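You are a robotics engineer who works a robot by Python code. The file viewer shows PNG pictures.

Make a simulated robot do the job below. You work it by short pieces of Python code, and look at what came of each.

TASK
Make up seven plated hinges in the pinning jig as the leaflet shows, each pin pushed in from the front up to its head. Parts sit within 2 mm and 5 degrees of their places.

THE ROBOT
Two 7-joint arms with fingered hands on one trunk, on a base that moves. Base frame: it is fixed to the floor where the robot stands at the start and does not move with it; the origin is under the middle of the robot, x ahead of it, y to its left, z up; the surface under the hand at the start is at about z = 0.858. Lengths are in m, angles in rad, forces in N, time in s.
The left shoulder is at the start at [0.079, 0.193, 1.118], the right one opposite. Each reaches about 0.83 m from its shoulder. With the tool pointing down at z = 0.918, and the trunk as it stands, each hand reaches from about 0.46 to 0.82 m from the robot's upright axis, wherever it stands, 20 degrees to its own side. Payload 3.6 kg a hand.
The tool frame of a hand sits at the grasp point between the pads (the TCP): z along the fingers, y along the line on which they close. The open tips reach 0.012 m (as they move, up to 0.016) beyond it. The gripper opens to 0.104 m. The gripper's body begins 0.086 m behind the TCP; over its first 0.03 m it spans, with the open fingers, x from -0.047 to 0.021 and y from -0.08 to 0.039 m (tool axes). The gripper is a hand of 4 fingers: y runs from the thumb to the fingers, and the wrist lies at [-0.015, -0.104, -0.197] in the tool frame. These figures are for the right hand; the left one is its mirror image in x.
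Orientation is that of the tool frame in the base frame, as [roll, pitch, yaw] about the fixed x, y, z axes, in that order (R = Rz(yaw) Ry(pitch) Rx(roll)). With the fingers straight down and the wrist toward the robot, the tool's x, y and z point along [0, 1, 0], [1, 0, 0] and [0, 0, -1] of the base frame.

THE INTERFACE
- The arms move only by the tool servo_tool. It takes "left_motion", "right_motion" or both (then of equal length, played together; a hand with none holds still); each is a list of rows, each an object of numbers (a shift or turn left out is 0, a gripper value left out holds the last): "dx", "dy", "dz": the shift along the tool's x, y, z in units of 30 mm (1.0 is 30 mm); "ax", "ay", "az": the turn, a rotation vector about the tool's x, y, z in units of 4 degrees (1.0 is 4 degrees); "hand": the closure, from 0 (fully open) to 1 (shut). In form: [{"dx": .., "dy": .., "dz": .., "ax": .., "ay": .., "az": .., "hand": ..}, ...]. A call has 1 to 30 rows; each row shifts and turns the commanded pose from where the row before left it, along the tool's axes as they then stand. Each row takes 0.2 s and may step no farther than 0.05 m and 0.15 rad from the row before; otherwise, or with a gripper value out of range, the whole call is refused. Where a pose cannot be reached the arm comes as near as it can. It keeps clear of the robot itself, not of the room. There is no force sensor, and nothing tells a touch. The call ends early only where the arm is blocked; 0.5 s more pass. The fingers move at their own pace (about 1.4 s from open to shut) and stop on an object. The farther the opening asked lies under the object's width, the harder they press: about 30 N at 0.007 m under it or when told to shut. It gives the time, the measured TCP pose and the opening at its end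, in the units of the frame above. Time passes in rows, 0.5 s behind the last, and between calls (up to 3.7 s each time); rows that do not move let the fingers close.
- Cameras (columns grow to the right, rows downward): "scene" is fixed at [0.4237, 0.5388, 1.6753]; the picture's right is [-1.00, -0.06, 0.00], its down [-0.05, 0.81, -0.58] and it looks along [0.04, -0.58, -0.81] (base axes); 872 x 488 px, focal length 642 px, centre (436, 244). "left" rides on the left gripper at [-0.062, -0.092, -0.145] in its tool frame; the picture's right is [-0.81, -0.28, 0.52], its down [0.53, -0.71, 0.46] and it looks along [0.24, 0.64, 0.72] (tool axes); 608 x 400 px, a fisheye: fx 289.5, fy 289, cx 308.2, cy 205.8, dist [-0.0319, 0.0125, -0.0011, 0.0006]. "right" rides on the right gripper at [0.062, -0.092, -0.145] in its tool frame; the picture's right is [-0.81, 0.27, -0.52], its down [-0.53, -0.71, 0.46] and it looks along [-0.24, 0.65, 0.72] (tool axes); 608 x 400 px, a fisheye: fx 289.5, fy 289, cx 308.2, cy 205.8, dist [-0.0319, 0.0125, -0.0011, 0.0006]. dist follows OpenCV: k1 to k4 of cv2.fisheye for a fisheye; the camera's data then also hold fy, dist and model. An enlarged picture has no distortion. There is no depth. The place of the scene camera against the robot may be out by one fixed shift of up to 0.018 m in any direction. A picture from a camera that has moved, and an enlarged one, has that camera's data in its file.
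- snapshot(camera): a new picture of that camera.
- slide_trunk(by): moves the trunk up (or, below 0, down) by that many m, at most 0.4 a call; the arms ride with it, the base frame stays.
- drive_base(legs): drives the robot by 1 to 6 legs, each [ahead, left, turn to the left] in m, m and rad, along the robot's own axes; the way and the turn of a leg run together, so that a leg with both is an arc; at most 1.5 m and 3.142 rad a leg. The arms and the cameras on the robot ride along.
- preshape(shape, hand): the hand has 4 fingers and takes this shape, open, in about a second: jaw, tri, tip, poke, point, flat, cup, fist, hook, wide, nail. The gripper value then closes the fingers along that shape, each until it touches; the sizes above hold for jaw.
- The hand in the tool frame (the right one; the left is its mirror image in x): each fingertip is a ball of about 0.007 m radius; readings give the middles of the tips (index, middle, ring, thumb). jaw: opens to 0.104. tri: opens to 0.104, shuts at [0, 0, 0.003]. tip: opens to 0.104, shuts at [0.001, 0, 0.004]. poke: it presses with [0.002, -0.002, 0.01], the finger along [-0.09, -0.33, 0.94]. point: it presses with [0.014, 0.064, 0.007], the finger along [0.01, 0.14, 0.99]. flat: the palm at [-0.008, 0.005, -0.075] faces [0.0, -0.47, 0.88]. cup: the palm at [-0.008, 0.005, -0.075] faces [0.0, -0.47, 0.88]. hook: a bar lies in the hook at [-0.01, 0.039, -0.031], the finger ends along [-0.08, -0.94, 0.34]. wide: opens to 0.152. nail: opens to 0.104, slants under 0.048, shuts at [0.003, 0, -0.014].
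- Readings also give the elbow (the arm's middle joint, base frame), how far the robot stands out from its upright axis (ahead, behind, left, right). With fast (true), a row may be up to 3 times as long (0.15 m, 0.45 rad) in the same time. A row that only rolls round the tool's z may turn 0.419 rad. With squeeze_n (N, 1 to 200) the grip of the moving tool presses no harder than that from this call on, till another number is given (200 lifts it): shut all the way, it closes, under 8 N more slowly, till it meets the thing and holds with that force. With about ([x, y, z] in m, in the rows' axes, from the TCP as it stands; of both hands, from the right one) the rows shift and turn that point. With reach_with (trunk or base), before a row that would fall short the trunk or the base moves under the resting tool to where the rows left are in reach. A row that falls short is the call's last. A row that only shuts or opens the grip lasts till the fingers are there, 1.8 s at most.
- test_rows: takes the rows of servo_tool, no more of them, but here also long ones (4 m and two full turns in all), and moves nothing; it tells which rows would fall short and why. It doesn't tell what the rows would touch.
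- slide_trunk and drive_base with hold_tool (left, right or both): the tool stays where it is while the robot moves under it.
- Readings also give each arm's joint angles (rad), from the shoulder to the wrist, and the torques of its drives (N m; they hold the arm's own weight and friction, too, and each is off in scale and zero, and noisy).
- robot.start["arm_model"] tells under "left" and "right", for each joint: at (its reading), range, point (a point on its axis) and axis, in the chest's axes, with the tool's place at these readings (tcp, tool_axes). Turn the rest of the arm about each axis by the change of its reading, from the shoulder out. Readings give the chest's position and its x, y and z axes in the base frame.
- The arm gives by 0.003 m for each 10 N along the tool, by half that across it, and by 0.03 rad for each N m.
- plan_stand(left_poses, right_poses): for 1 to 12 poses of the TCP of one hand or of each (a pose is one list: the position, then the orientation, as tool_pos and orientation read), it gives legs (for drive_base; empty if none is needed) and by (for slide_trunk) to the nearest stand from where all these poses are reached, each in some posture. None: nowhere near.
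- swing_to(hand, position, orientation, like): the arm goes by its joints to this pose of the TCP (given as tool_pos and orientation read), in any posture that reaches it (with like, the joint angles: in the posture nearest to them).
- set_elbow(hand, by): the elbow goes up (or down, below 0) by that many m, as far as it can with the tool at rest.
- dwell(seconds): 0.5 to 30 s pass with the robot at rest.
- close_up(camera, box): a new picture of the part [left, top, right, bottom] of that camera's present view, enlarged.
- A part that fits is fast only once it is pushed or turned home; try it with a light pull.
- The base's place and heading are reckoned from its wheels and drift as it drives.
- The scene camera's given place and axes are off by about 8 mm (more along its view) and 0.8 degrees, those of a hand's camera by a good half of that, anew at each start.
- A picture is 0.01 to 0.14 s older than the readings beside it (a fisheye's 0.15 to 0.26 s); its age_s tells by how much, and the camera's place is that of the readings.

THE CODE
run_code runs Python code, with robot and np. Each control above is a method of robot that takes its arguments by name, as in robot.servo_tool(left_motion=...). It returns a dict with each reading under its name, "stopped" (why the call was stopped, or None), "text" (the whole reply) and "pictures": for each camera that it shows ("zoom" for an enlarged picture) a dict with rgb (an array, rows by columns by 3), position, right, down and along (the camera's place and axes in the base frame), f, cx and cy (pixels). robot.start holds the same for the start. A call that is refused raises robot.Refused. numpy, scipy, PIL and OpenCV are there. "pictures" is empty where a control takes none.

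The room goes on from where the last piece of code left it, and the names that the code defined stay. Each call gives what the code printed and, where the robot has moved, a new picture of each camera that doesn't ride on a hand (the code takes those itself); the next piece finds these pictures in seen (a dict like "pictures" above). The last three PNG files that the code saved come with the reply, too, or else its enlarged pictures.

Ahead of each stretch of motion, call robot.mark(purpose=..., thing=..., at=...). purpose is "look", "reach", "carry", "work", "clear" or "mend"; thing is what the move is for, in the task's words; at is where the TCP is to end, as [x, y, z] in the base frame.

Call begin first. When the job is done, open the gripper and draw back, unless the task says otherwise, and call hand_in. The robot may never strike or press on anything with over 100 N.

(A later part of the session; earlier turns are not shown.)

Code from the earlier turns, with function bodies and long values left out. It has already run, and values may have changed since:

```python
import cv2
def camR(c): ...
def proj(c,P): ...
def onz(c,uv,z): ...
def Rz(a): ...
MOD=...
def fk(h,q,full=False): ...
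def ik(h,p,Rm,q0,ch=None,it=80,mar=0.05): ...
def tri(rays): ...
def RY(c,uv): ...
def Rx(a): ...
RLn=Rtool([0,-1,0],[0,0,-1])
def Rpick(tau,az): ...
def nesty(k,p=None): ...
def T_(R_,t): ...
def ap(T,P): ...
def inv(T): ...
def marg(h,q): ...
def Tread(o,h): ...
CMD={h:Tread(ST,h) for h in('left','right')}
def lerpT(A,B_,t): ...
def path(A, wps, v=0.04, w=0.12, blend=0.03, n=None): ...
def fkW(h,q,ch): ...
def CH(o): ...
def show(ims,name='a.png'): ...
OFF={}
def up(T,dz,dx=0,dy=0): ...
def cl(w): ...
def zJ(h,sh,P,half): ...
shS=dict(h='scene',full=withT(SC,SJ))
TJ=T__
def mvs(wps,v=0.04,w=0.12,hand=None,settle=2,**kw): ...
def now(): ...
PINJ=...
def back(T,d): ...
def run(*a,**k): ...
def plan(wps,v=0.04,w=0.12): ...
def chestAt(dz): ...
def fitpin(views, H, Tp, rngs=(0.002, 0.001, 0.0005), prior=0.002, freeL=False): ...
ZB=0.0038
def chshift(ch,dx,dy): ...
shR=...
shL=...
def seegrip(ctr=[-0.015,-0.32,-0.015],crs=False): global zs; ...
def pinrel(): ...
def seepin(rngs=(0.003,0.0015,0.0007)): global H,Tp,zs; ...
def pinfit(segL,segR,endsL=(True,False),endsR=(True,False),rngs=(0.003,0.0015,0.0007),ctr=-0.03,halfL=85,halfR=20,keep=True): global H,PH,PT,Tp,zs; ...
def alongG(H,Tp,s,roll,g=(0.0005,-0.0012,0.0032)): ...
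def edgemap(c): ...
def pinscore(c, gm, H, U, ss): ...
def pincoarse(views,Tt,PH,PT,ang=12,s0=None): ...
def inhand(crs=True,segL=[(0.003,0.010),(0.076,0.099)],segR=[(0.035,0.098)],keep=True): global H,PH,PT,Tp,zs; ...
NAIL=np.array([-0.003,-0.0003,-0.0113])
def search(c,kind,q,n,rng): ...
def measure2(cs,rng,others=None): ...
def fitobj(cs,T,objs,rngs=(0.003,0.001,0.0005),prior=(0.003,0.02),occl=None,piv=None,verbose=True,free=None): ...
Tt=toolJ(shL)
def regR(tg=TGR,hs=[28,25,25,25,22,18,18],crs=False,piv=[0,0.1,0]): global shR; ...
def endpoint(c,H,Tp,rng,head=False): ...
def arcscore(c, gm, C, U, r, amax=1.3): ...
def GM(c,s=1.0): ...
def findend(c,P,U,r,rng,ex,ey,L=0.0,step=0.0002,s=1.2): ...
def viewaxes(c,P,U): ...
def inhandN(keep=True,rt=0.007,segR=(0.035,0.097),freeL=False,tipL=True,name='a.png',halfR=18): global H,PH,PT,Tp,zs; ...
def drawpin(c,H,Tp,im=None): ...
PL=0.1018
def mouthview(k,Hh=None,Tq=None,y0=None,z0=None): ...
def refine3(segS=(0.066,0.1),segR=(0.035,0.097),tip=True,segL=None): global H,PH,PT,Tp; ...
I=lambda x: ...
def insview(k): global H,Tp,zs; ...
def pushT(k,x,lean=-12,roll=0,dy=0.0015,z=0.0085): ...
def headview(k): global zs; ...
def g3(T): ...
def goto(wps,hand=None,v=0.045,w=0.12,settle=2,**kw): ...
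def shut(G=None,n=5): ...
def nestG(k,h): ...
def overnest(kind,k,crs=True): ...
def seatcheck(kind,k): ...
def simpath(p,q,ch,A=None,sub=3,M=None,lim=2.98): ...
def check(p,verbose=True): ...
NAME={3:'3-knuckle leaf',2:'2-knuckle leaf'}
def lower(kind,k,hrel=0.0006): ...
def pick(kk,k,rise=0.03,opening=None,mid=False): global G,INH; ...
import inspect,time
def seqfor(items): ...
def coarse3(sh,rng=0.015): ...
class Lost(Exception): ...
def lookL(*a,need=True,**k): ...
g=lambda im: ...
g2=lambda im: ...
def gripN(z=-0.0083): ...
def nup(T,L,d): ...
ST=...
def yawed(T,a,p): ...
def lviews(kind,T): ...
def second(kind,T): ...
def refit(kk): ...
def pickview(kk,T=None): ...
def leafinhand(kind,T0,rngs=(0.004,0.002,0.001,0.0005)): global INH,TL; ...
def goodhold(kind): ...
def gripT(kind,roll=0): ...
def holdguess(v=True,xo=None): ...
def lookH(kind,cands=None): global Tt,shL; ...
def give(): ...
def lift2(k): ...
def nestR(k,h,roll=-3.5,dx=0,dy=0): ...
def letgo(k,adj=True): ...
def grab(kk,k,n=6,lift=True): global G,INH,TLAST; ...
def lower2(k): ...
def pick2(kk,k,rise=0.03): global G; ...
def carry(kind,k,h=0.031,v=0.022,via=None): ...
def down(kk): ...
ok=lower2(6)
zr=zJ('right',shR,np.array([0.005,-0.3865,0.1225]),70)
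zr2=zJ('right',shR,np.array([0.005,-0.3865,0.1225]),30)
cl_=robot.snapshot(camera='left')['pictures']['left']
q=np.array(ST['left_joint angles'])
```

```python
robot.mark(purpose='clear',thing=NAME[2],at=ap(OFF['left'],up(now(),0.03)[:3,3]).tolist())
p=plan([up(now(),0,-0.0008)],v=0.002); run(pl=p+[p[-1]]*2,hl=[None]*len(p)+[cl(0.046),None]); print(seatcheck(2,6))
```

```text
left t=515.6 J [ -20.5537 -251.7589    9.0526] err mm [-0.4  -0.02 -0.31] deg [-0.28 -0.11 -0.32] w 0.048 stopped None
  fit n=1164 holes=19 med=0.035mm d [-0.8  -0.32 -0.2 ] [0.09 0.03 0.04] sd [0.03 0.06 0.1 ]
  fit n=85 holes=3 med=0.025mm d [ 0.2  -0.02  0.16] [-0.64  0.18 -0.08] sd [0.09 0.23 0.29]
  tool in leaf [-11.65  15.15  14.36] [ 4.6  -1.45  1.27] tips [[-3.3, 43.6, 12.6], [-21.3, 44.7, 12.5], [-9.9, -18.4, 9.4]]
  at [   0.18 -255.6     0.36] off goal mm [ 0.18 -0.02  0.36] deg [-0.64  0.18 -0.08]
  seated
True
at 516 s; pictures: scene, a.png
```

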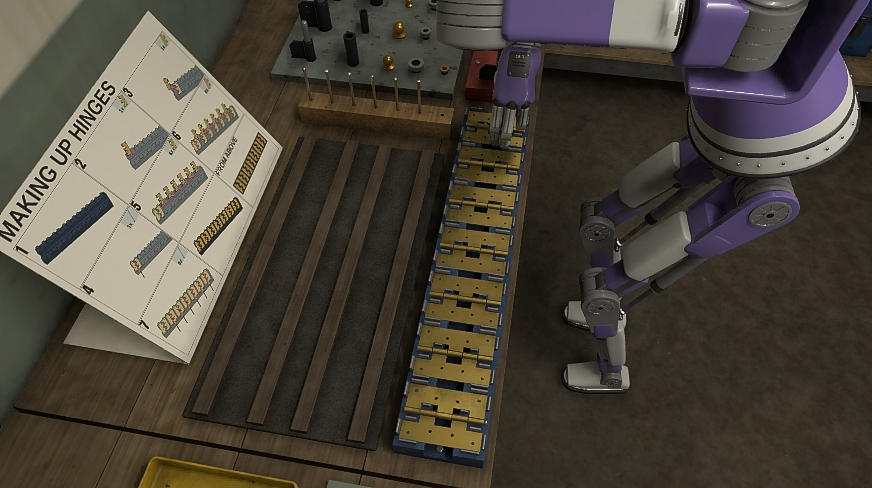

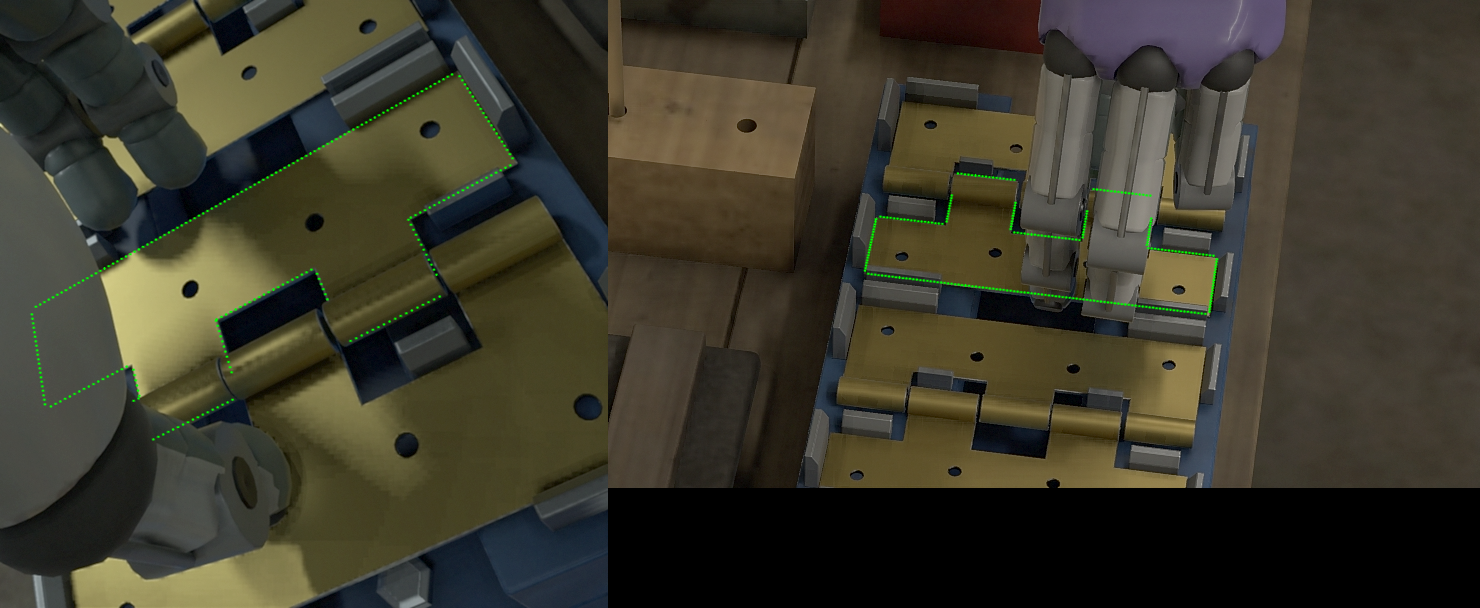

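```python
def pinG(k,tau=4,az=-75,rho=0,zg=0.0578,p=None,g=None):
    R_=Rpick(tau,az)@Rz(np.radians(rho)); p=PINJ[k] if p is None else p; return T_(R_,np.array([p[0],p[1],zg])-R_@(NAIL if g is None else g))
BOX={'jig':([-0.0563,-0.305,-0.04],[0.0563,0.305,0.008]),'stops':([0.05,-0.295,0],[0.0545,0.295,0.013]),'bench':([-0.07,-1.0,-0.09],[0.8,1.2,-0.031]),'mat':([0.09,-0.215,-0.04],[0.335,0.30,-0.016]),
     'block':([0.075,-0.289,-0.04],[0.35,-0.249,0.006]),'post':([-0.012,-0.403,-0.04],[0.05,-0.37,0.1225]),'red':([-0.05,-0.6,-0.04],[0.06,-0.335,0.0]),'plate':([0.07,-0.6,-0.04],[0.42,-0.345,0.075])}
HS=np.array([[0,-0.045,-0.09,0.027],[0.012,0.0,-0.095,0.036],[0.034,0.028,-0.06,0.013],[0.034,0.01,-0.085,0.014],[-0.004,0.040,-0.036,0.011],[0.012,0.036,-0.045,0.011],[-0.003,0.029,-0.017,0.009],[-0.003,-0.036,-0.022,0.011],[-0.002,-0.047,-0.05,0.014],[-0.062,-0.092,-0.145,0.023]])
def spheres(q,ch,M):
    p,Rm,pts,axs=fk('left',q,True); W=M@T_(ch[1],ch[0]); P=ap(W,pts); A=axs@W[:3,:3].T; Tw=W@T_(Rm,p); S=[np.c_[ap(Tw,HS[:,:3]),HS[:,3]]]
    S.append([np.r_[P[5]*(1-t)+P[3]*t,r] for t,r in ((0.2,0.052),(0.35,0.064),(0.5,0.06),(0.7,0.048),(1,0.066))]); S.append([np.r_[P[1]*(1-t)+P[3]*t,0.055] for t in (0.4,0.7)])
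    a=A[5]; b=np.cross(a,A[6]); b/=np.linalg.norm(b); c=np.cross(a,b)
    S.append([np.r_[P[5]+s*0.034*a+0.032*(np.cos(t)*b+np.sin(t)*c),0.009] for s in(-1,1) for t in np.arange(0,6.28,0.785)])
    d=(P[6]-P[5])/np.linalg.norm(P[6]-P[5]); S.append([np.r_[P[5]+d*s,0.039] for s in (0.045,0.075)])
    return np.vstack(S),P,Tw
def clr2(q,ch,M,pins=(),name=False):
    S,P,Tw=spheres(q,ch,M); best=(9,'')
    for n,(lo,hi) in BOX.items():
        d=np.linalg.norm(np.maximum(np.maximum(np.array(lo)-S[:,:3],S[:,:3]-np.array(hi)),0),axis=1)-S[:,3]; i=d.argmin()
        if d[i]<best[0]: best=(d[i],'%s/%d'%(n,i))
    d=((0.35+0.6*(S[:,2]+0.03))-S[:,0])/1.166-S[:,3]; d=np.where(np.abs(S[:,1]+0.02)<0.26,d,9); i=d.argmin()
    if d[i]<best[0]: best=(d[i],'leaflet/%d'%i)
    for j in pins:
        d=np.linalg.norm(np.c_[S[:,:2]-PINJ[j][:2],np.maximum(S[:,2]-0.0726,0)],axis=1)-S[:,3]-0.003; i=d.argmin()
        if d[i]<best[0]: best=(d[i],'pin%d/%d'%(j,i))
    return best if name else best[0]
def standch(bx,by,dz):
    b=ap(inv(TJ),np.r_[ST['robot x, y, heading'][:2],0]); return chshift(chestAt(dz),bx-b[0],by-b[1])
MJ=inv(TJ); rng_=np.random.default_rng(0); R0_=MOD['left']['rng']
def sols(T,ch,pins,n=14):
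    Tw=TJ@T; out=[]
    for i in range(n):
        q0=np.array([rng_.uniform(0.6,2.0),rng_.uniform(0,1.3),rng_.uniform(-2,-0.8),rng_.uniform(0.8,2),rng_.uniform(-2.5,2.5),rng_.uniform(-1.5,1.5),rng_.uniform(-2.8,2.8)])
        q,e=ik('left',Tw[:3,3],Tw[:3,:3],q0,ch,mar=0.1,it=40)
        if e<5e-4: out.append((clr2(q,ch,MJ,pins,True),q))
    return sorted(out,key=lambda s:-s[0][0])
t0=time.time()
for j,st in [(1,(-0.34,-0.33,0.1)),(1,(-0.42,-0.4,0.1)),(1,(-0.34,-0.15,0.1)),(3,(-0.34,-0.33,0.1)),(6,(-0.30,-0.25,0.1))]:
    ch=standch(*st); print('pin',j,st)
    for az in (-20,-45,-65,-85,-105):
        for tau in (2,7):
            s=sols(pinG(j,tau,az),ch,range(j+1,7))
            if s: print('  az',az,'tau',tau,'n',len(s),'clr %.3f %s'%s[0][0],np.round(s[0][1],2))
print(time.time()-t0)
```

```text
pin 1 (-0.34, -0.33, 0.1)
  az -20 tau 2 n 7 clr -0.004 jig/27 [ 0.12 -0.16 -0.46  1.92 -1.59 -0.65  2.83]
  az -20 tau 7 n 10 clr 0.004 stops/1 [ 0.67  0.38 -1.14  1.97 -1.06 -1.47  2.9 ]
  az -45 tau 2 n 14 clr -0.003 jig/34 [ 0.09 -0.06 -0.24  2.03 -0.16 -0.19  1.58]
  az -45 tau 7 n 13 clr 0.008 stops/1 [ 0.86  0.73 -1.32  2.09  2.26  1.11 -0.03]
  az -65 tau 2 n 12 clr -0.009 jig/17 [ 0.94  0.88 -1.34  1.98  1.98  0.65  0.39]
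  az -65 tau 7 n 14 clr 0.007 jig/25 [ 0.32  0.48 -0.44  2.03  0.17 -0.25  1.71]
  az -85 tau 2 n 14 clr -0.007 stops/34 [ 0.91  0.89 -1.15  1.81  0.86  0.27  1.54]
  az -85 tau 7 n 14 clr 0.001 pin2/6 [ 0.81  0.88 -0.98  1.86 -2.76 -0.1  -1.21]
  az -105 tau 2 n 10 clr -0.003 stops/31 [ 1.1   0.83 -1.24  1.53 -0.06  0.61  2.51]
  az -105 tau 7 n 10 clr -0.002 pin2/6 [ 0.92  0.78 -0.92  1.58 -0.58  0.6   2.88]
pin 1 (-0.42, -0.4, 0.1)
  az -20 tau 2 n 11 clr -0.004 jig/28 [ 1.85  0.3  -2.46  1.8  -0.1  -1.85 -2.26]
  az -20 tau 7 n 10 clr 0.004 stops/1 [ 0.66  0.42 -0.84  1.85  2.21  1.16 -0.26]
  az -45 tau 2 n 14 clr -0.003 jig/34 [ 0.34  0.06 -0.1   1.84  0.34 -0.23  1.27]
  az -45 tau 7 n 14 clr 0.008 stops/1 [ 0.35 -0.03 -0.03  1.89  0.4  -0.39  1.07]
  az -65 tau 2 n 14 clr -0.006 jig/20 [ 0.58  0.62 -0.52  1.7   2.23 -0.04 -0.05]
  az -65 tau 7 n 14 clr 0.008 jig/34 [ 0.6   0.65 -0.53  1.75  0.69 -0.1   1.47]
  az -85 tau 2 n 12 clr -0.007 stops/34 [ 0.72  0.58 -0.44  1.44  2.26 -0.6  -0.08]
  az -85 tau 7 n 12 clr 0.001 pin2/6 [ 0.92  0.81 -0.87  1.49  2.76 -0.39 -0.39]
  az -105 tau 2 n 12 clr -0.002 pin2/6 [ 1.43  0.72 -1.59  1.02  0.21  0.97  2.47]
  az -105 tau 7 n 9 clr -0.002 pin2/6 [ 1.12  0.67 -0.9   1.09  2.6  -0.95 -0.3 ]
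pin 1 (-0.34, -0.15, 0.1)
  az -20 tau 2 n 2 clr -0.005 jig/19 [ 0.46 -0.3  -0.95  1.41  1.52  1.22 -0.15]
  az -20 tau 7 n 4 clr 0.004 stops/1 [ 0.71 -0.18 -1.22  1.46  1.9   1.53 -0.24]
  az -45 tau 2 n 11 clr -0.007 jig/20 [ 0.9   0.16 -1.43  1.71  2.13  1.25 -0.08]
  az -45 tau 7 n 10 clr 0.005 jig/11 [ 0.79  0.14 -1.28  1.76  2.16  1.17 -0.29]
  az -65 tau 2 n 14 clr -0.008 jig/17 [ 0.29 -0.13 -0.54  1.79 -0.01 -0.21  1.39]
  az -65 tau 7 n 10 clr 0.008 jig/10 [ 0.28 -0.16 -0.52  1.84 -0.01 -0.33  1.3 ]
  az -85 tau 2 n 14 clr -0.009 jig/28 [ 1.22  0.47 -1.58  1.72 -1.12 -0.5  -2.72]
  az -85 tau 7 n 14 clr 0.001 pin2/6 [ 1.01  0.46 -1.28  1.77 -0.67 -0.32  2.9 ]
  az -105 tau 2 n 9 clr -0.004 stops/25 [ 1.55  0.42 -1.93  1.5   1.23  0.5   1.49]
  az -105 tau 7 n 14 clr -0.002 pin2/6 [ 1.08  0.44 -1.2   1.56  2.32 -0.23 -0.05]
pin 3 (-0.34, -0.33, 0.1)
  az -20 tau 2 n 13 clr -0.008 jig/28 [ 1.4   0.37 -1.84  1.71 -0.54 -1.76 -2.8 ]
  az -20 tau 7 n 11 clr 0.004 jig/28 [ 1.41  0.38 -1.81  1.76 -0.46 -1.76 -2.88]
  az -45 tau 2 n 14 clr -0.009 jig/28 [ 1.25  0.65 -1.63  1.81 -0.83 -1.13 -2.83]
  az -45 tau 7 n 13 clr 0.004 jig/29 [ 1.34  0.66 -1.71  1.86 -0.7  -1.16 -2.9 ]
  az -65 tau 2 n 14 clr -0.009 jig/17 [ 1.01  0.74 -1.22  1.73  1.98  0.46  0.46]
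  az -65 tau 7 n 14 clr 0.003 stops/18 [ 0.93  0.73 -1.09  1.78  2.29  0.38  0.06]
  az -85 tau 2 n 13 clr 0.001 stops/25 [ 1.57  0.75 -1.94  1.51  1.33  0.61  1.49]
  az -85 tau 7 n 14 clr 0.001 pin4/6 [ 1.55  0.79 -1.84  1.56 -1.83 -0.46 -1.72]
  az -105 tau 2 n 12 clr -0.002 pin4/6 [ 1.14  0.59 -1.04  1.14 -0.38  0.81  2.77]
  az -105 tau 7 n 10 clr -0.002 pin4/6 [ 1.07  0.57 -0.85  1.2   2.44 -0.81 -0.2 ]
pin 6 (-0.3, -0.25, 0.1)
  az -20 tau 2 n 7 clr -0.005 plate/21 [ 1.31  0.06 -1.58  1.22 -0.61 -1.49 -2.9 ]
  az -20 tau 7 n 10 clr 0.005 plate/25 [ 1.35  0.08 -1.59  1.28  2.63  1.51  0.16]
  az -45 tau 2 n 11 clr 0.008 block/34 [ 1.37  0.32 -1.65  1.42 -0.72 -1.05 -2.79]
  az -45 tau 7 n 13 clr 0.017 block/17 [ 1.5   0.33 -1.8   1.47  2.6   1.11  0.32]
  az -65 tau 2 n 13 clr 0.008 mat/29 [ 1.73  0.33 -2.19  1.36 -0.85 -0.9  -2.19]
  az -65 tau 7 n 13 clr 0.024 mat/29 [ 1.46  0.46 -1.68  1.42 -0.86 -0.6  -2.65]
  az -85 tau 2 n 11 clr 0.012 leaflet/2 [ 1.56  0.41 -1.84  1.11  1.24  0.53  1.68]
  az -85 tau 7 n 10 clr 0.015 leaflet/2 [ 1.32  0.45 -1.33  1.17 -2.76 -0.23 -1.01]
  az -105 tau 2 n 11 clr -0.002 leaflet/2 [ 1.58  0.15 -2.06  0.45 -2.44 -1.03 -0.7 ]
  az -105 tau 7 n 10 clr -0.000 leaflet/2 [ 1.69  0.17 -2.29  0.6   0.91  0.97  2.33]
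6.471398830413818
at 516 s; pictures: none, as the robot has not moved
```

```python
q=np.array(ST['left_joint angles']); S,P,Tw=spheres(q,CH(ST),MJ); D=Tt@inv(Tw); S[:,:3]=ap(D,S[:,:3]); print(np.round(D,4))
def drawS(c,S):
    im=g(c['rgb']).copy()
    for s in S:
        a,b=viewaxes(c,s[:3],np.array([0.1,0.2,1.0])); uv=proj(c,s[:3]+s[3]*(np.cos(np.arange(0,6.3,0.2))[:,None]*a+np.sin(np.arange(0,6.3,0.2))[:,None]*b))
        cv2.polylines(im,[np.clip(uv,-1e4,1e4).astype(np.int32)],True,(0,255,0),1,cv2.LINE_AA)
    return im
zr=zJ('right',shR,np.array([-0.02,-0.32,0.16]),95); show([cv2.resize(drawS(zr,S),None,fx=1.5,fy=1.5)])
```

```text
[[ 1.      0.0009  0.0016  0.0083]
 [-0.0009  1.      0.0011  0.0113]
 [-0.0016 -0.0011  1.      0.0036]
 [ 0.      0.      0.      1.    ]]
at 516 s; pictures: a.png
```

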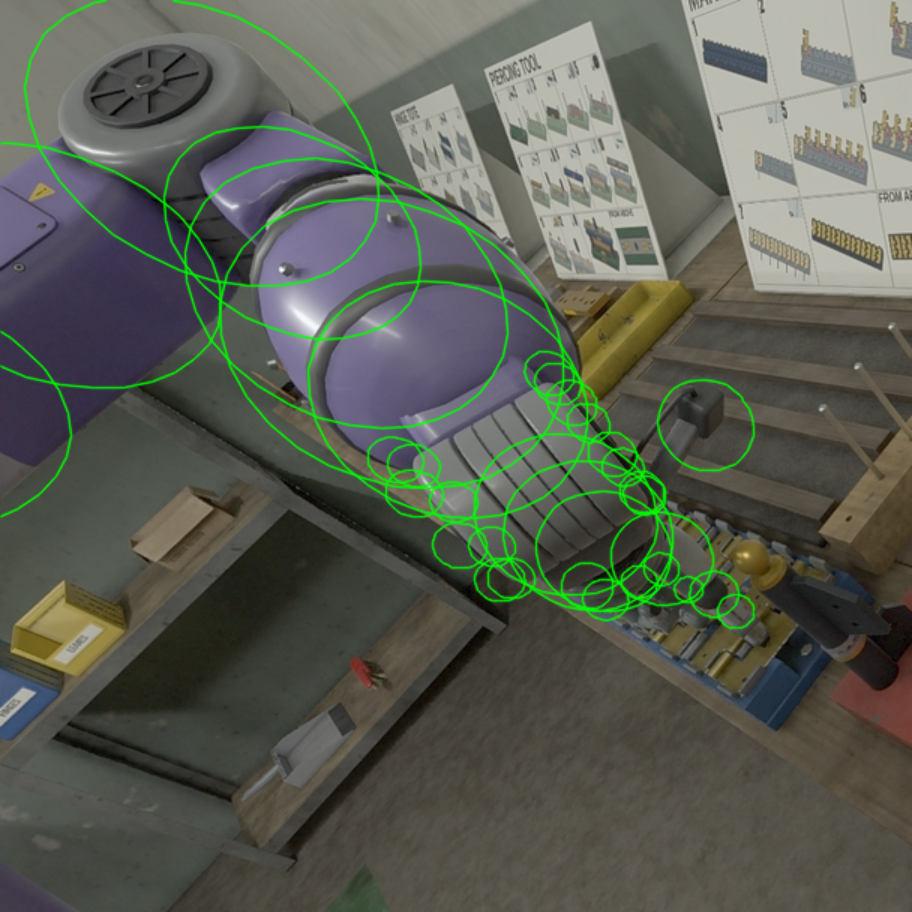

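```python
def spheres(q,ch,M):
    p,Rm,pts,axs=fk('left',q,True); W=M@T_(ch[1],ch[0]); P=ap(W,pts); A=axs@W[:3,:3].T; Tw=W@T_(Rm,p); S=[np.c_[ap(Tw,HS[:,:3]),HS[:,3]]]
    S.append([np.r_[P[5]*(1-t)+P[3]*t,r] for t,r in ((0.2,0.048),(0.35,0.061),(0.5,0.058),(0.7,0.048),(1,0.066))]); S.append([np.r_[P[1]*(1-t)+P[3]*t,0.055] for t in (0.4,0.7)])
    a=A[5]; b=np.cross(a,A[6]); b/=np.linalg.norm(b); c=np.cross(a,b)
    S.append([np.r_[P[5]+s*0.028*a+0.030*(np.cos(t)*b+np.sin(t)*c),0.008] for s in(-1,1) for t in np.arange(0,6.28,0.785)])
    d=(P[6]-P[5])/np.linalg.norm(P[6]-P[5]); S.append([np.r_[P[5]+d*s,0.038] for s in (0.045,0.075)])
    return np.vstack(S),P,Tw
HS[9,3]=0.016
PH0=np.array([-0.0155,-0.0003,-0.0100]); PT0=PH0+[PL,0,0]
def insN(k,tipx,roll=-5): R_=Rx(np.radians(roll))@RLn; return T_(R_,np.array([tipx,nesty(k),ZB])-R_@PT0)
qI=np.array([1.5,1.3,-1.57,2.1,-1.3,0.9,2.1])
def insok(k,ch,roll=-5):
    q=qI; m=9
    for T in (insN(k,0.02,roll),insN(k,-0.02,roll),insN(k,-0.062,roll)):
        Tw=TJ@T; q,e=ik('left',Tw[:3,3],Tw[:3,:3],q,ch,mar=0.12,it=40)
        if e>5e-4: return None
    P=ap(MJ,fkW('left',q,ch)[1]); c=ap(MJ,ch[0]); return q,np.linalg.norm((P[5]-c)[:2])
for dz in (0.1,0.03):
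  print('trunk',dz,'rows: base y - nest y; cols base x',[-0.30,-0.34,-0.38,-0.42,-0.46,-0.5])
  for dy in (0,-0.1,-0.2,-0.3,-0.4,-0.5,-0.6):
    row=[]
    for bx in (-0.30,-0.34,-0.38,-0.42,-0.46,-0.5):
        r=insok(3,standch(bx,dy,dz)); row.append('   --     ' if r is None else '%.2f/%.1f/%.1f'%(r[1],r[0][3],r[0][6]))
    print(' %.1f'%dy,' '.join(row))
```

```text
trunk 0.1 rows: base y - nest y; cols base x [-0.3, -0.34, -0.38, -0.42, -0.46, -0.5]
 0.0    --         --         --      0.27/2.3/2.9 0.31/2.2/2.9 0.35/2.1/2.8
 -0.1    --         --         --      0.33/2.4/2.6 0.36/2.2/2.5 0.39/2.1/2.4
 -0.2    --         --      0.38/2.4/2.0 0.40/2.3/2.0 0.43/2.1/2.0 0.46/2.0/2.0
 -0.3 0.44/2.3/1.3 0.45/2.2/1.4 0.47/2.2/1.5 0.49/2.1/1.5 0.51/1.9/1.6 0.53/1.8/1.6
 -0.4 0.54/2.0/1.0 0.55/1.9/1.1 0.56/1.8/1.2 0.58/1.7/1.2 0.59/1.6/1.3 0.61/1.5/1.3
 -0.5 0.63/1.6/0.8 0.64/1.5/0.9 0.65/1.4/0.9 0.67/1.3/1.0 0.68/1.2/1.0 0.70/1.0/1.0
 -0.6 0.73/0.9/0.5 0.74/0.9/0.6    --         --         --         --     
trunk 0.03 rows: base y - nest y; cols base x [-0.3, -0.34, -0.38, -0.42, -0.46, -0.5]
 0.0    --         --         --         --      0.30/2.4/2.9 0.33/2.2/2.9
 -0.1    --         --         --         --         --      0.38/2.3/2.5
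 -0.2    --         --         --         --      0.42/2.3/2.1 0.45/2.2/2.1
 -0.3    --      0.45/2.4/1.5 0.46/2.3/1.6 0.48/2.2/1.7 0.50/2.1/1.7 0.52/2.0/1.7
 -0.4 0.53/2.1/1.1 0.54/2.0/1.2 0.55/2.0/1.3 0.57/1.9/1.3 0.59/1.8/1.4 0.61/1.6/1.4
 -0.5 0.63/1.7/0.9 0.64/1.6/1.0 0.65/1.5/1.0 0.66/1.5/1.1 0.68/1.3/1.2 0.69/1.2/1.2
 -0.6 0.73/1.1/0.7 0.74/1.0/0.7 0.74/0.9/0.8    --         --         --
at 516 s; pictures: none, as the robot has not moved
```

```python
def back(T,d): return T@T_(np.eye(3),[0,0,-d])
def simJ(A,wps,q,ch,pins=(),v=0.04,w=0.13,M=None):
    M=MJ if M is None else M; W=inv(M); p=path(W@A,[(W@x[0],x[1]) if isinstance(x,tuple) else W@x for x in wps],v,w); S=simpath(p,q,ch,W@A,sub=2,M=M)
    C=[clr2(s[0],ch,M,pins,True) for s in S]; i=int(np.argmin([c[0] for c in C])); Q=np.array([q]+[s[0] for s in S])
    return dict(q=S[-1][0],err=max(s[1] for s in S),clr=C[i],at=i,n=len(p),marg=min(marg('left',s[0]) for s in S),dq=np.abs(np.diff(Q,axis=0)).max(),Q=Q,C=C)
def rp(n,r): print('   %-6s n=%d err %.4f clr %.3f %s@%d marg %.2f dq %.2f'%(n,r['n'],r['err'],r['clr'][0],r['clr'][1],r['at'],r['marg'],r['dq']),np.round(r['q'],2))
def at_(T,p): return T_(T[:3,:3],p)
def topick(A,G):
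    P=back(G,0.035); Mid=lerpT(A,P,0.55); Mid[:3,3]=[0.5*A[0,3]+0.5*P[0,3]+0.02,0.5*A[1,3]+0.5*max(P[1,3],-0.2),0.15]
    return [up(A,0.06),Mid,up(P,0.04),P]
def tonest(j,k,tau,az,rho):
    G=pinG(j,tau,az,rho,0.060); L=pinG(j,1,az,0,0.060+0.03); L2=up(L,0.025); I=insN(k,-0.064); Mid=lerpT(L2,I,0.5); Mid[:3,3]=[0.45*L2[0,3]+0.55*I[0,3],0.5*max(L2[1,3]+0.03,-0.22)+0.5*max(I[1,3],-0.24),0.135]
    return G,[(L,0.008),L2,Mid,up(I,0.05),I]
for az,tau,rho in [(-55,8,2),(-65,8,2),(-75,8,2)]:
  print('az',az)
  for st,items in [((-0.43,-0.45,0.1),[(1,6),(2,5),(3,4)]),((-0.32,-0.30,0.1),[(4,3),(5,2),(6,1)])]:
    ch=standch(*st); A=insN(items[0][1],0.02); q,e=ik('left',(TJ@A)[:3,3],(TJ@A)[:3,:3],qI,ch,mar=0.1)
    for j,k in items:
        G,w2=tonest(j,k,tau,az,rho); r=simJ(A,topick(A,G)+[G],q,ch,range(j+1,7)); rp('pin%d'%j,r)
        r=simJ(G,w2,r['q'],ch,range(j+1,7)); rp('nest%d'%k,r); A=insN(k,0.02); r=simJ(w2[-1],[A],r['q'],ch); q=r['q']
```

```text
az -55
   pin1   n=24 err 0.0001 clr 0.011 jig/7@0 marg 0.49 dq 0.23 [ 0.47  0.53 -0.27  1.77  0.61 -0.19  1.38]
   nest6  n=26 err 0.0001 clr 0.013 jig/34@0 marg 0.21 dq 0.20 [ 1.13  1.41 -1.24  2.25 -1.32  0.79  2.04]
   pin2   n=24 err 0.0001 clr 0.007 stops/34@23 marg 0.49 dq 0.10 [ 0.68  0.63 -0.51  1.63 -0.07 -0.12  2.21]
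   nest5  n=26 err 0.0001 clr 0.008 stops/34@0 marg 0.39 dq 0.12 [ 0.59  1.57 -0.72  2.08 -1.01  0.88  1.62]
   pin3   n=24 err 0.0001 clr 0.010 stops/33@23 marg 0.09 dq 0.14 [ 0.86  0.64 -0.68  1.46 -0.64 -0.1   2.87]
   nest4  n=26 err 0.0002 clr 0.011 stops/33@0 marg 0.08 dq 0.18 [-0.16  1.24  0.33  1.84 -1.17  1.38  1.54]
   pin4   n=24 err 0.0002 clr -0.019 jig/11@23 marg 0.35 dq 0.43 [ 0.46 -0.03 -0.23  1.76  0.34 -0.36  1.12]
   nest3  n=26 err 0.0001 clr -0.019 jig/11@0 marg 0.18 dq 0.26 [ 0.86  1.9  -1.33  2.28 -0.78  0.67  1.19]
   pin5   n=24 err 0.0001 clr -0.010 jig/11@23 marg 0.35 dq 0.15 [ 0.71  0.26 -0.58  1.61 -0.36 -0.33  2.2 ]
   nest2  n=26 err 0.0002 clr -0.010 jig/11@0 marg 0.42 dq 0.36 [ 0.29  2.03 -1.    2.01 -0.22  0.79  0.58]
   pin6   n=24 err 0.0706 clr 0.011 jig/7@0 marg 0.01 dq 0.30 [-1.14  2.56  0.85  1.71  2.6   0.81  0.67]
   nest1  n=26 err 0.0699 clr 0.063 stops/24@6 marg 0.01 dq 0.22 [ 0.    2.05 -0.9   1.67  0.02  1.05  0.31]
az -65
   pin1   n=23 err 0.0001 clr 0.011 jig/7@0 marg 0.49 dq 0.16 [ 0.7   0.83 -0.67  1.67  0.56  0.06  1.74]
   nest6  n=26 err 0.0001 clr 0.011 pin2/6@0 marg 0.21 dq 0.14 [ 1.22  1.42 -1.34  2.25 -1.31  0.78  2.04]
   pin2   n=23 err 0.0001 clr 0.008 jig/25@22 marg 0.49 dq 0.10 [ 0.85  0.77 -0.74  1.51  0.03  0.09  2.29]
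   nest5  n=26 err 0.0001 clr 0.009 jig/25@0 marg 0.39 dq 0.11 [ 0.85  1.57 -0.98  2.08 -1.01  0.88  1.62]
   pin3   n=23 err 0.0001 clr 0.008 stops/25@22 marg 0.24 dq 0.12 [ 0.95  0.68 -0.75  1.33 -0.39  0.16  2.69]
   nest4  n=26 err 0.0002 clr 0.009 stops/25@0 marg 0.26 dq 0.13 [ 0.53  1.67 -0.72  1.84 -0.75  1.01  1.27]
   pin4   n=23 err 0.0001 clr -0.010 jig/11@22 marg 0.35 dq 0.21 [ 0.65  0.37 -0.56  1.71  0.22 -0.24  1.68]
   nest3  n=26 err 0.0001 clr -0.009 jig/11@0 marg 0.18 dq 0.18 [ 0.97  1.89 -1.41  2.28 -0.83  0.69  1.23]
   pin5   n=23 err 0.0001 clr -0.001 stops/11@22 marg 0.35 dq 0.12 [ 0.87  0.45 -0.79  1.55 -0.3  -0.19  2.39]
   nest2  n=26 err 0.0001 clr -0.000 stops/11@0 marg 0.46 dq 0.16 [ 0.55  1.97 -1.15  2.01 -0.41  0.83  0.75]
   pin6   n=23 err 0.0001 clr 0.008 stops/11@22 marg 0.02 dq 0.20 [ 1.05  0.44 -0.95  1.36 -0.73 -0.16  2.97]
   nest1  n=26 err 0.0001 clr 0.008 stops/11@0 marg 0.02 dq 0.17 [-0.43  0.95  0.84  1.67 -1.29  1.79  1.23]
az -75
   pin1   n=22 err 0.0002 clr 0.006 pin2/6@21 marg 0.49 dq 0.11 [ 0.98  0.94 -1.03  1.53  0.36  0.29  2.11]
   nest6  n=25 err 0.0001 clr 0.006 pin2/6@0 marg 0.21 dq 0.14 [ 1.28  1.42 -1.4   2.25 -1.31  0.77  2.03]
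   pin2   n=22 err 0.0001 clr 0.006 pin3/6@21 marg 0.49 dq 0.10 [ 1.04  0.83 -0.97  1.36  0.    0.33  2.43]
   nest5  n=25 err 0.0001 clr 0.006 pin3/6@0 marg 0.39 dq 0.10 [ 1.02  1.57 -1.15  2.08 -1.01  0.88  1.62]
   pin3   n=22 err 0.0001 clr 0.006 pin4/6@21 marg 0.27 dq 0.10 [ 1.1   0.69 -0.9   1.15 -0.28  0.42  2.65]
   nest4  n=25 err 0.0001 clr 0.006 pin4/6@0 marg 0.28 dq 0.11 [ 0.83  1.65 -0.99  1.84 -0.79  1.03  1.3 ]
   pin4   n=22 err 0.0001 clr 0.006 pin5/6@21 marg 0.35 dq 0.12 [ 0.89  0.58 -0.88  1.61  0.16 -0.05  2.04]
   nest3  n=25 err 0.0001 clr 0.006 pin5/6@0 marg 0.18 dq 0.13 [ 1.09  1.89 -1.51  2.28 -0.88  0.72  1.28]
   pin5   n=22 err 0.0001 clr 0.006 pin6/6@21 marg 0.35 dq 0.11 [ 1.03  0.54 -0.96  1.44 -0.21  0.02  2.47]
   nest2  n=25 err 0.0001 clr 0.006 pin6/6@0 marg 0.45 dq 0.14 [ 0.84  1.93 -1.33  2.01 -0.57  0.89  0.89]
   pin6   n=22 err 0.0001 clr 0.011 jig/7@0 marg 0.10 dq 0.15 [ 1.1   0.44 -0.93  1.24 -0.56  0.12  2.81]
   nest1  n=26 err 0.0001 clr 0.019 stops/11@0 marg 0.13 dq 0.19 [ 0.58  1.91 -1.18  1.67 -0.37  1.1   0.63]
at 516 s; pictures: none, as the robot has not moved
```

```python
def cyc(st,items,az,tau=7,rho=2,q=None):
    ch=standch(*st); A=insN(items[0][1],0.02); q,e=ik('left',(TJ@A)[:3,3],(TJ@A)[:3,:3],qI,ch,mar=0.1); out=[]
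    for j,k in items:
        G,w2=tonest(j,k,tau,az,rho); r=simJ(A,topick(A,G)[:-1]+[back(G,0.035),G],q,ch); qq=r['q']; S,P,_=spheres(qq,ch,MJ); c=clr2(qq,ch,MJ,(),True)
        r2=simJ(G,w2,qq,ch); A=insN(k,0.02); r3=simJ(w2[-1],[A],r2['q'],ch); q=r3['q']
        out.append('p%d:%.0f %s ez%.2f j6 %.2f j7 %.1f m%.2f e%.0f'%(j,c[0]*1000,c[1],P[3][2],qq[5],qq[6],min(r['marg'],r2['marg'],r3['marg']),max(r['err'],r2['err'],r3['err'])*1000))
    print(st,az,' | '.join(out))
for az in (-75,-85):
    for st in [(-0.43,-0.45,0.17),(-0.38,-0.45,0.17),(-0.36,-0.5,0.17),(-0.40,-0.38,0.17)]: cyc(st,[(1,6),(2,5),(3,4)],az)
    for st in [(-0.32,-0.30,0.17),(-0.29,-0.30,0.17),(-0.32,-0.22,0.17),(-0.36,-0.28,0.17)]: cyc(st,[(4,3),(5,2),(6,1)],az)
```

```text
(-0.43, -0.45, 0.17) -75 p1:5 jig/25 ez0.21 j6 0.51 j7 2.1 m0.39 e0 | p2:4 jig/25 ez0.20 j6 0.57 j7 2.3 m0.56 e0 | p3:5 stops/25 ez0.20 j6 0.72 j7 2.4 m0.51 e0
(-0.38, -0.45, 0.17) -75 p1:5 stops/34 ez0.22 j6 0.49 j7 1.8 m0.25 e0 | p2:5 jig/25 ez0.20 j6 0.49 j7 2.1 m0.42 e0 | p3:3 stops/25 ez0.20 j6 0.55 j7 2.3 m0.62 e0
(-0.36, -0.5, 0.17) -75 p1:5 stops/34 ez0.25 j6 0.65 j7 1.8 m0.29 e0 | p2:5 jig/25 ez0.23 j6 0.62 j7 2.0 m0.51 e0 | p3:1 stops/25 ez0.22 j6 0.65 j7 2.2 m0.65 e0
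(-0.4, -0.38, 0.17) -75 p1:5 stops/34 ez0.17 j6 0.29 j7 2.0 m0.23 e0 | p2:4 jig/25 ez0.17 j6 0.35 j7 2.2 m0.33 e0 | p3:5 stops/25 ez0.17 j6 0.44 j7 2.4 m0.49 e0
(-0.32, -0.3, 0.17) -75 p4:19 stops/32 ez0.16 j6 0.22 j7 1.8 m0.34 e0 | p5:26 stops/11 ez0.17 j6 0.29 j7 2.0 m0.52 e0 | p6:24 leaflet/2 ez0.19 j6 0.41 j7 2.2 m0.66 e0
(-0.29, -0.3, 0.17) -75 p4:19 stops/10 ez0.16 j6 0.18 j7 1.5 m0.29 e0 | p5:22 stops/11 ez0.16 j6 0.22 j7 1.9 m0.44 e0 | p6:24 leaflet/2 ez0.17 j6 0.31 j7 2.1 m0.70 e0
(-0.32, -0.22, 0.17) -75 p4:15 stops/10 ez0.14 j6 0.11 j7 2.0 m0.15 e0 | p5:19 stops/11 ez0.15 j6 0.20 j7 2.2 m0.34 e0 | p6:24 leaflet/2 ez0.17 j6 0.36 j7 2.3 m0.44 e0
(-0.36, -0.28, 0.17) -75 p4:18 stops/32 ez0.17 j6 0.26 j7 2.0 m0.37 e0 | p5:28 mat/25 ez0.19 j6 0.39 j7 2.2 m0.58 e0 | p6:30 block/2 ez0.24 j6 0.73 j7 2.2 m0.01 e110
(-0.43, -0.45, 0.17) -85 p1:4 jig/25 ez0.22 j6 0.75 j7 2.3 m0.40 e0 | p2:0 stops/25 ez0.22 j6 0.89 j7 2.4 m0.51 e0 | p3:18 stops/32 ez0.22 j6 1.02 j7 2.5 m0.16 e17
(-0.38, -0.45, 0.17) -85 p1:5 jig/25 ez0.23 j6 0.67 j7 2.1 m0.25 e0 | p2:-1 stops/25 ez0.22 j6 0.72 j7 2.3 m0.42 e0 | p3:18 stops/32 ez0.21 j6 0.84 j7 2.4 m0.50 e0
(-0.36, -0.5, 0.17) -85 p1:5 jig/25 ez0.25 j6 0.81 j7 2.1 m0.29 e0 | p2:-1 stops/25 ez0.23 j6 0.84 j7 2.3 m0.51 e0 | p3:17 stops/32 ez0.22 j6 0.94 j7 2.4 m0.54 e0
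(-0.4, -0.38, 0.17) -85 p1:4 jig/25 ez0.20 j6 0.50 j7 2.2 m0.23 e0 | p2:-0 stops/25 ez0.19 j6 0.58 j7 2.4 m0.33 e0 | p3:19 stops/32 ez0.20 j6 0.72 j7 2.5 m0.44 e0
(-0.32, -0.3, 0.17) -85 p4:29 mat/25 ez0.19 j6 0.42 j7 2.1 m0.34 e0 | p5:28 mat/25 ez0.20 j6 0.53 j7 2.2 m0.52 e0 | p6:15 leaflet/2 ez0.22 j6 0.79 j7 2.3 m0.29 e0
(-0.29, -0.3, 0.17) -85 p4:29 block/2 ez0.19 j6 0.37 j7 2.0 m0.29 e0 | p5:28 mat/25 ez0.19 j6 0.44 j7 2.2 m0.44 e0 | p6:15 leaflet/2 ez0.20 j6 0.57 j7 2.3 m0.63 e0
(-0.32, -0.22, 0.17) -85 p4:24 stops/11 ez0.17 j6 0.30 j7 2.2 m0.15 e0 | p5:28 mat/25 ez0.18 j6 0.42 j7 2.3 m0.34 e0 | p6:17 leaflet/2 ez0.23 j6 0.74 j7 2.3 m0.16 e2
(-0.36, -0.28, 0.17) -85 p4:28 mat/25 ez0.20 j6 0.50 j7 2.2 m0.37 e0 | p5:29 mat/25 ez0.22 j6 0.77 j7 2.3 m0.27 e0 | p6:34 block/2 ez0.22 j6 0.82 j7 2.6 m0.01 e40
at 516 s; pictures: none, as the robot has not moved
```

```python
regR(); PINS={}; ims=[]
for j in range(1,7):
    p=PINJ[j]; zr=zJ('right',shR,p+[0,0,-0.03],34); zs_=zJ('scene',shS,p+[0,0,-0.03],41)
    H_,T_p=fitpin([(zr,[(0.005,0.06)],True,False),(zs_,[(0.005,0.06)],True,False)],p.copy(),p-[0,0,PL],(0.0012,0.0006,0.0004),prior=0.002)
    PINS[j]=(H_,T_p); u=(T_p-H_)/PL; print(j,np.round(H_*1000,2),'at block',np.round((H_+u*(H_[2]-0.006)/-u[2])*1000,2))
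    if j in(1,4): ims+=[drawpin(zr,H_,T_p),drawpin(zs_,H_,T_p)[:,200:680]]
show(ims)
```

```text
  fit n=1845 holes=3 med=0.068mm d [ 0.24 -0.42  0.21] [ 0.    0.03 -0.  ] sd [0.08 0.24 0.19]
  pin fit n=24 ends=2 med=0.025 len=101.80 dH [-0.34  0.07  1.  ] dT [-0.22  0.18  1.  ]
1 [ 132.1  -269.18   73.6 ] at block [ 132.18 -269.11    6.  ]
  pin fit n=26 ends=2 med=0.018 len=101.80 dH [-0.35  0.02  0.98] dT [-0.31  0.23  0.98]
2 [ 171.28 -269.23   73.58] at block [ 171.31 -269.09    6.  ]
  pin fit n=26 ends=2 med=0.023 len=101.80 dH [-0.31 -0.05  0.91] dT [-0.44  0.28  0.91]
3 [ 210.51 -269.31   73.51] at block [ 210.42 -269.09    6.  ]
  pin fit n=24 ends=2 med=0.010 len=101.80 dH [-0.37  0.12  0.99] dT [-0.52  0.21  0.99]
4 [ 249.63 -269.13   73.59] at block [ 249.54 -269.08    6.  ]
  pin fit n=26 ends=2 med=0.018 len=101.80 dH [-0.41  0.14  0.84] dT [-0.6   0.14  0.84]
5 [ 288.78 -269.12   73.44] at block [ 288.65 -269.12    6.  ]
  pin fit n=26 ends=2 med=0.031 len=101.80 dH [-0.43  0.1   0.71] dT [-0.68  0.24  0.71]
6 [ 327.94 -269.15   73.31] at block [ 327.78 -269.06    6.  ]
at 516 s; pictures: none, as the robot has not moved
```

```python
PINJ=np.array([[0.13212+0.03916*(j-1),-0.26915,0.0735] for j in range(7)]); STANDING=set(range(1,7)); ZT=0.006; RH=0.003
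def findcirc(c,P,r,rng,step=0.0001):
    gm=[cv2.GaussianBlur(x,(0,0),1.0) for x in edgemap(c)]; g_=np.arange(-rng,rng+1e-9,step); A,B=np.meshgrid(g_,g_); C=P+np.c_[A.ravel(),B.ravel(),np.zeros(A.size)]
    t=np.arange(0,6.28,0.26); O=np.c_[np.cos(t),np.sin(t),0*t]; uv=proj(c,(C[:,None]+r*O[None]).reshape(-1,3)).reshape(len(C),len(t),2).astype(np.float32)
    tg=proj(c,P+r*O+1e-4*np.c_[-O[:,1],O[:,0],0*t])-proj(c,P+r*O); n=np.c_[tg[:,1],-tg[:,0]]; n/=np.linalg.norm(n,axis=1)[:,None]; n*=np.sign(((proj(c,P+r*O)-proj(c,P))*n).sum(1))[:,None]
    gx=cv2.remap(gm[0],uv[...,0],uv[...,1],cv2.INTER_LINEAR); gy=cv2.remap(gm[1],uv[...,0],uv[...,1],cv2.INTER_LINEAR)
    e=(gx*n[None,:,:1]+gy*n[None,:,1:]).mean(-1); sc=np.sqrt(np.clip(e,0,None)).mean(1); k=sc.argmax(); return C[k],sc[k]
P0=np.array([PINJ[0][0],PINJ[0][1],ZT]); zr=zJ('right',shR,P0,30); zs_=zJ('scene',shS,P0,41); zl=zJ('left',shL,P0,34)
for r in (0.0025,0.00275,0.003,0.00325):
    R_=[findcirc(c,P0,r,0.002) for c in (zr,zs_,zl)]; p,res=tri([(c['position'],(x[0]-c['position'])/np.linalg.norm(x[0]-c['position'])) for c,x in zip((zr,zs_),R_)])
    print(r,[round(float(x[1]),2) for x in R_],np.round(p*1000,2),np.round(R_[2][0]*1000,2))
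```

```text
0.0025 [3.74, 3.64, 1.75] [  92.92 -269.17    5.81] [  92.56 -269.75    6.  ]
0.00275 [4.0, 4.16, 2.3] [  92.92 -269.17    5.81] [  92.86 -269.55    6.  ]
0.003 [3.9, 4.18, 3.26] [  92.92 -269.17    5.81] [  93.06 -269.35    6.  ]
0.00325 [3.49, 3.71, 1.68] [  92.95 -269.16    5.88] [  92.76 -269.15    6.  ]
at 516 s; pictures: 3247_zoom.png, 3248_zoom.png, 3249_zoom.png
```

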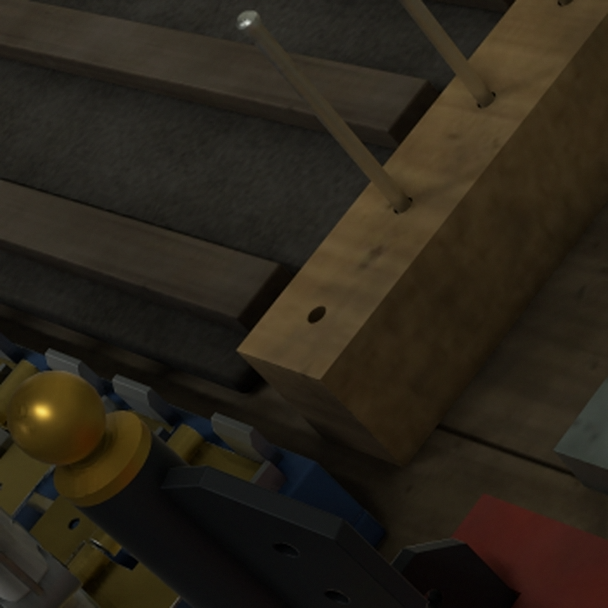

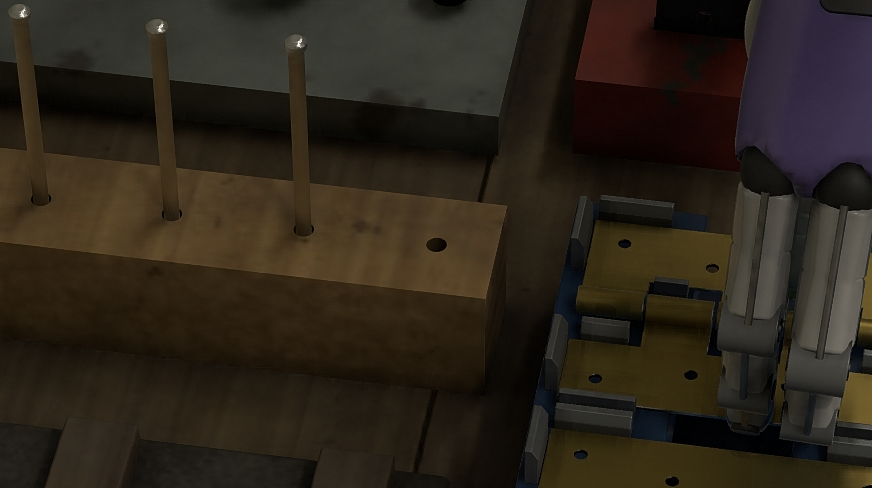

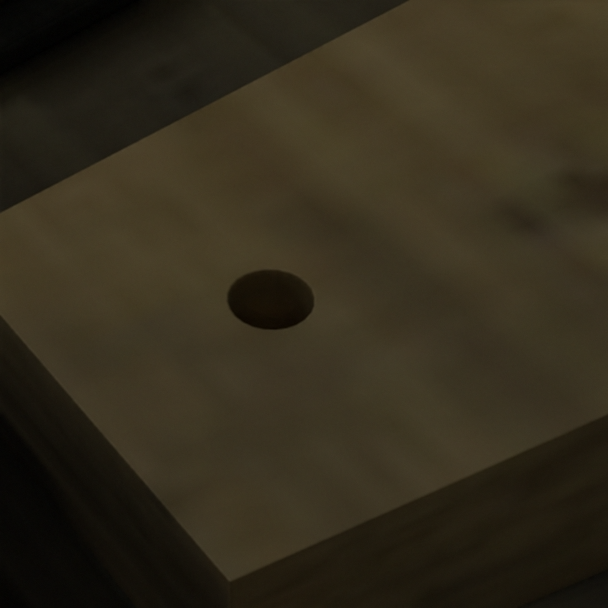

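```python
ZT=0.0058; RH=0.00295
ray=lambda c,uv:(c['position'],(lambda v:v/np.linalg.norm(v))(onz(c,np.array(uv,float),-0.5)-c['position']))
for a,b in (((240,351),(487,299)),((322,378),(506,205))): print(np.round(tri([ray(zr,a),ray(zs_,b)])[0]*1000,1))
robot.mark(purpose='clear',thing=NAME[2],at=ap(OFF['left'],up(now(),0.07)[:3,3]).tolist())
ST=robot.slide_trunk(by=0.07); print(ST['stopped'],ST['chest position'],ST['chest axes'],ST['trunk travel left (down, up)'])
for h in CMD: CMD[h]=Tread(ST,h)
print(np.round(now(),3)); print(np.round(inv(OFF['right'])@CMD['right'],3), ST['right_joint angles'])
def standch(bx,by,dz=None):
    b=ap(inv(TJ),np.r_[ST['robot x, y, heading'][:2],0]); return chshift(CH(ST),bx-b[0],by-b[1])
q0=np.array(ST['left_joint angles']); A=now()
for st in [(-0.40,-0.47),(-0.38,-0.49),(-0.42,-0.44)]:
    ch=standch(*st); q=q0
    for s in np.linspace(0.1,1,10):
        c_=(CH(ST)[0]*(1-s)+ch[0]*s,ch[1]); q,e=ik('left',(TJ@A)[:3,3],(TJ@A)[:3,:3],q,c_,mar=0.02)
    print(st,np.round(q,2),e)
    G=pinG(1,10,-72,3,0.061); P=back(G,0.035); Mid=lerpT(A,P,0.5); Mid[:3,3]=[0.04,-0.21,0.135]
    r=simJ(A,[Mid,up(P,0.03),P,G],q,ch,range(2,7)); rp('pin1',r); print('    ',clr2(r['q'],ch,MJ,(),True),np.round(spheres(r['q'],ch,MJ)[1][3],2))
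```

```text
Traceback (most recent call last):
  File "code8", line 21, in onz
    d=ray(c,uv); return c['position']+d*(z-c['position'][2])/d[2]
  File "code272", line 2, in <lambda>
    ray=lambda c,uv:(c['position'],(lambda v:v/np.linalg.norm(v))(onz(c,np.array(uv,float),-0.5)-c['position']))
                                                                  ~~~^^^^^^^^^^^^^^^^^^^^^^^^^^^
  File "code8", line 21, in onz
    d=ray(c,uv); return c['position']+d*(z-c['position'][2])/d[2]
  File "code272", line 2, in <lambda>
    ray=lambda c,uv:(c['position'],(lambda v:v/np.linalg.norm(v))(onz(c,np.array(uv,float),-0.5)-c['position']))
                                                                  ~~~^^^^^^^^^^^^^^^^^^^^^^^^^^^
RecursionError: maximum recursion depth exceeded
at 516 s; pictures: none, as the robot has not moved
```

```python
def ray(c,uv):
    u,v=uv
    if c.get('model')=='fisheye':
        x=(u-c['cx'])/c['f']; y=(v-c['cy'])/c['fy']; td=np.hypot(x,y); k=c['dist']; th=td
        for _ in range(20): th=td/(1+k[0]*th**2+k[1]*th**4+k[2]*th**6+k[3]*th**8)
        d=np.array([x/max(td,1e-9)*np.sin(th),y/max(td,1e-9)*np.sin(th),np.cos(th)])
    else: d=np.array([(u-c['cx'])/c['f'],(v-c['cy'])/c['f'],1])
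    d=camR(c)@d; return d/np.linalg.norm(d)
ZT=0.0058; RH=0.00295
for a,b in (((240,351),(487,299)),((322,378),(506,205))): print(np.round(tri([RY(zr,a),RY(zs_,b)])[0]*1000,1))
robot.mark(purpose='clear',thing=NAME[2],at=ap(OFF['left'],up(now(),0.07)[:3,3]).tolist())
ST=robot.slide_trunk(by=0.07); print(ST['stopped'],ST['chest position'],ST['chest axes'],ST['trunk travel left (down, up)'])
for h in CMD: CMD[h]=Tread(ST,h)
print(np.round(now(),3)); print(np.round(inv(OFF['right'])@CMD['right'],3), ST['right_joint angles'])
def standch(bx,by,dz=None):
    b=ap(inv(TJ),np.r_[ST['robot x, y, heading'][:2],0]); return chshift(CH(ST),bx-b[0],by-b[1])
q0=np.array(ST['left_joint angles']); A=now()
for st in [(-0.40,-0.47),(-0.38,-0.49),(-0.42,-0.44)]:
    ch=standch(*st); q=q0
    for s in np.linspace(0.1,1,10):
        c_=(CH(ST)[0]*(1-s)+ch[0]*s,ch[1]); q,e=ik('left',(TJ@A)[:3,3],(TJ@A)[:3,:3],q,c_,mar=0.02)
    print(st,np.round(q,2),e)
    G=pinG(1,10,-72,3,0.061); P=back(G,0.035); Mid=lerpT(A,P,0.5); Mid[:3,3]=[0.04,-0.21,0.135]
    r=simJ(A,[Mid,up(P,0.03),P,G],q,ch,range(2,7)); rp('pin1',r); print('    ',clr2(r['q'],ch,MJ,(),True),np.round(spheres(r['q'],ch,MJ)[1][3],2))
```

```text
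[  75.4 -250.5    5. ]
[  75.9 -289.     5.7]
None [0.0192, -0.2951, 1.3045] [[0.9807, -0.0751, -0.1803], [0.0764, 0.9971, 0.0002], [0.1798, -0.0139, 0.9836]] [-0.522, 0.014]
[[-1.    -0.02   0.021 -0.011]
 [-0.019  0.997  0.068 -0.239]
 [-0.022  0.068 -0.997  0.083]
 [ 0.     0.     0.     1.   ]]
[[-0.074  0.893 -0.443 -0.049]
 [ 0.58   0.4    0.71  -0.68 ]
 [ 0.811 -0.205 -0.548  0.262]
 [ 0.     0.     0.     1.   ]] [2.927, 2.023, -2.391, 1.71, -0.981, 1.688, -3.014]
(-0.4, -0.47) [ 1.86  0.54 -2.17  1.9  -1.84  1.72 -0.19] 1.139942000292186e-06
   pin1   n=18 err 0.0002 clr 0.007 pin2/6@17 marg 0.01 dq 1.05 [ 0.7   0.79 -1.01  1.22 -2.85 -0.46 -1.09]
     (np.float64(0.01275022086644867), 'stops/34') [-0.27 -0.07  0.21]
(-0.38, -0.49) [ 1.88  0.62 -2.21  2.   -1.87  1.71 -0.17] 1.2897073466251282e-06
   pin1   n=18 err 0.0002 clr 0.007 pin2/6@17 marg 0.01 dq 1.12 [ 0.64  0.85 -0.97  1.26 -2.85 -0.49 -1.09]
     (np.float64(0.012750154773879432), 'stops/34') [-0.27 -0.08  0.22]
(-0.42, -0.44) [ 1.83  0.44 -2.13  1.79 -1.8   1.73 -0.21] 1.0218307412512e-06
   pin1   n=18 err 0.0001 clr 0.007 pin2/6@17 marg 0.01 dq 1.10 [ 0.75  0.71 -1.03  1.17 -2.85 -0.41 -1.11]
     (np.float64(0.012752552204989775), 'stops/34') [-0.27 -0.06  0.21]
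at 517 s; pictures: scene
```

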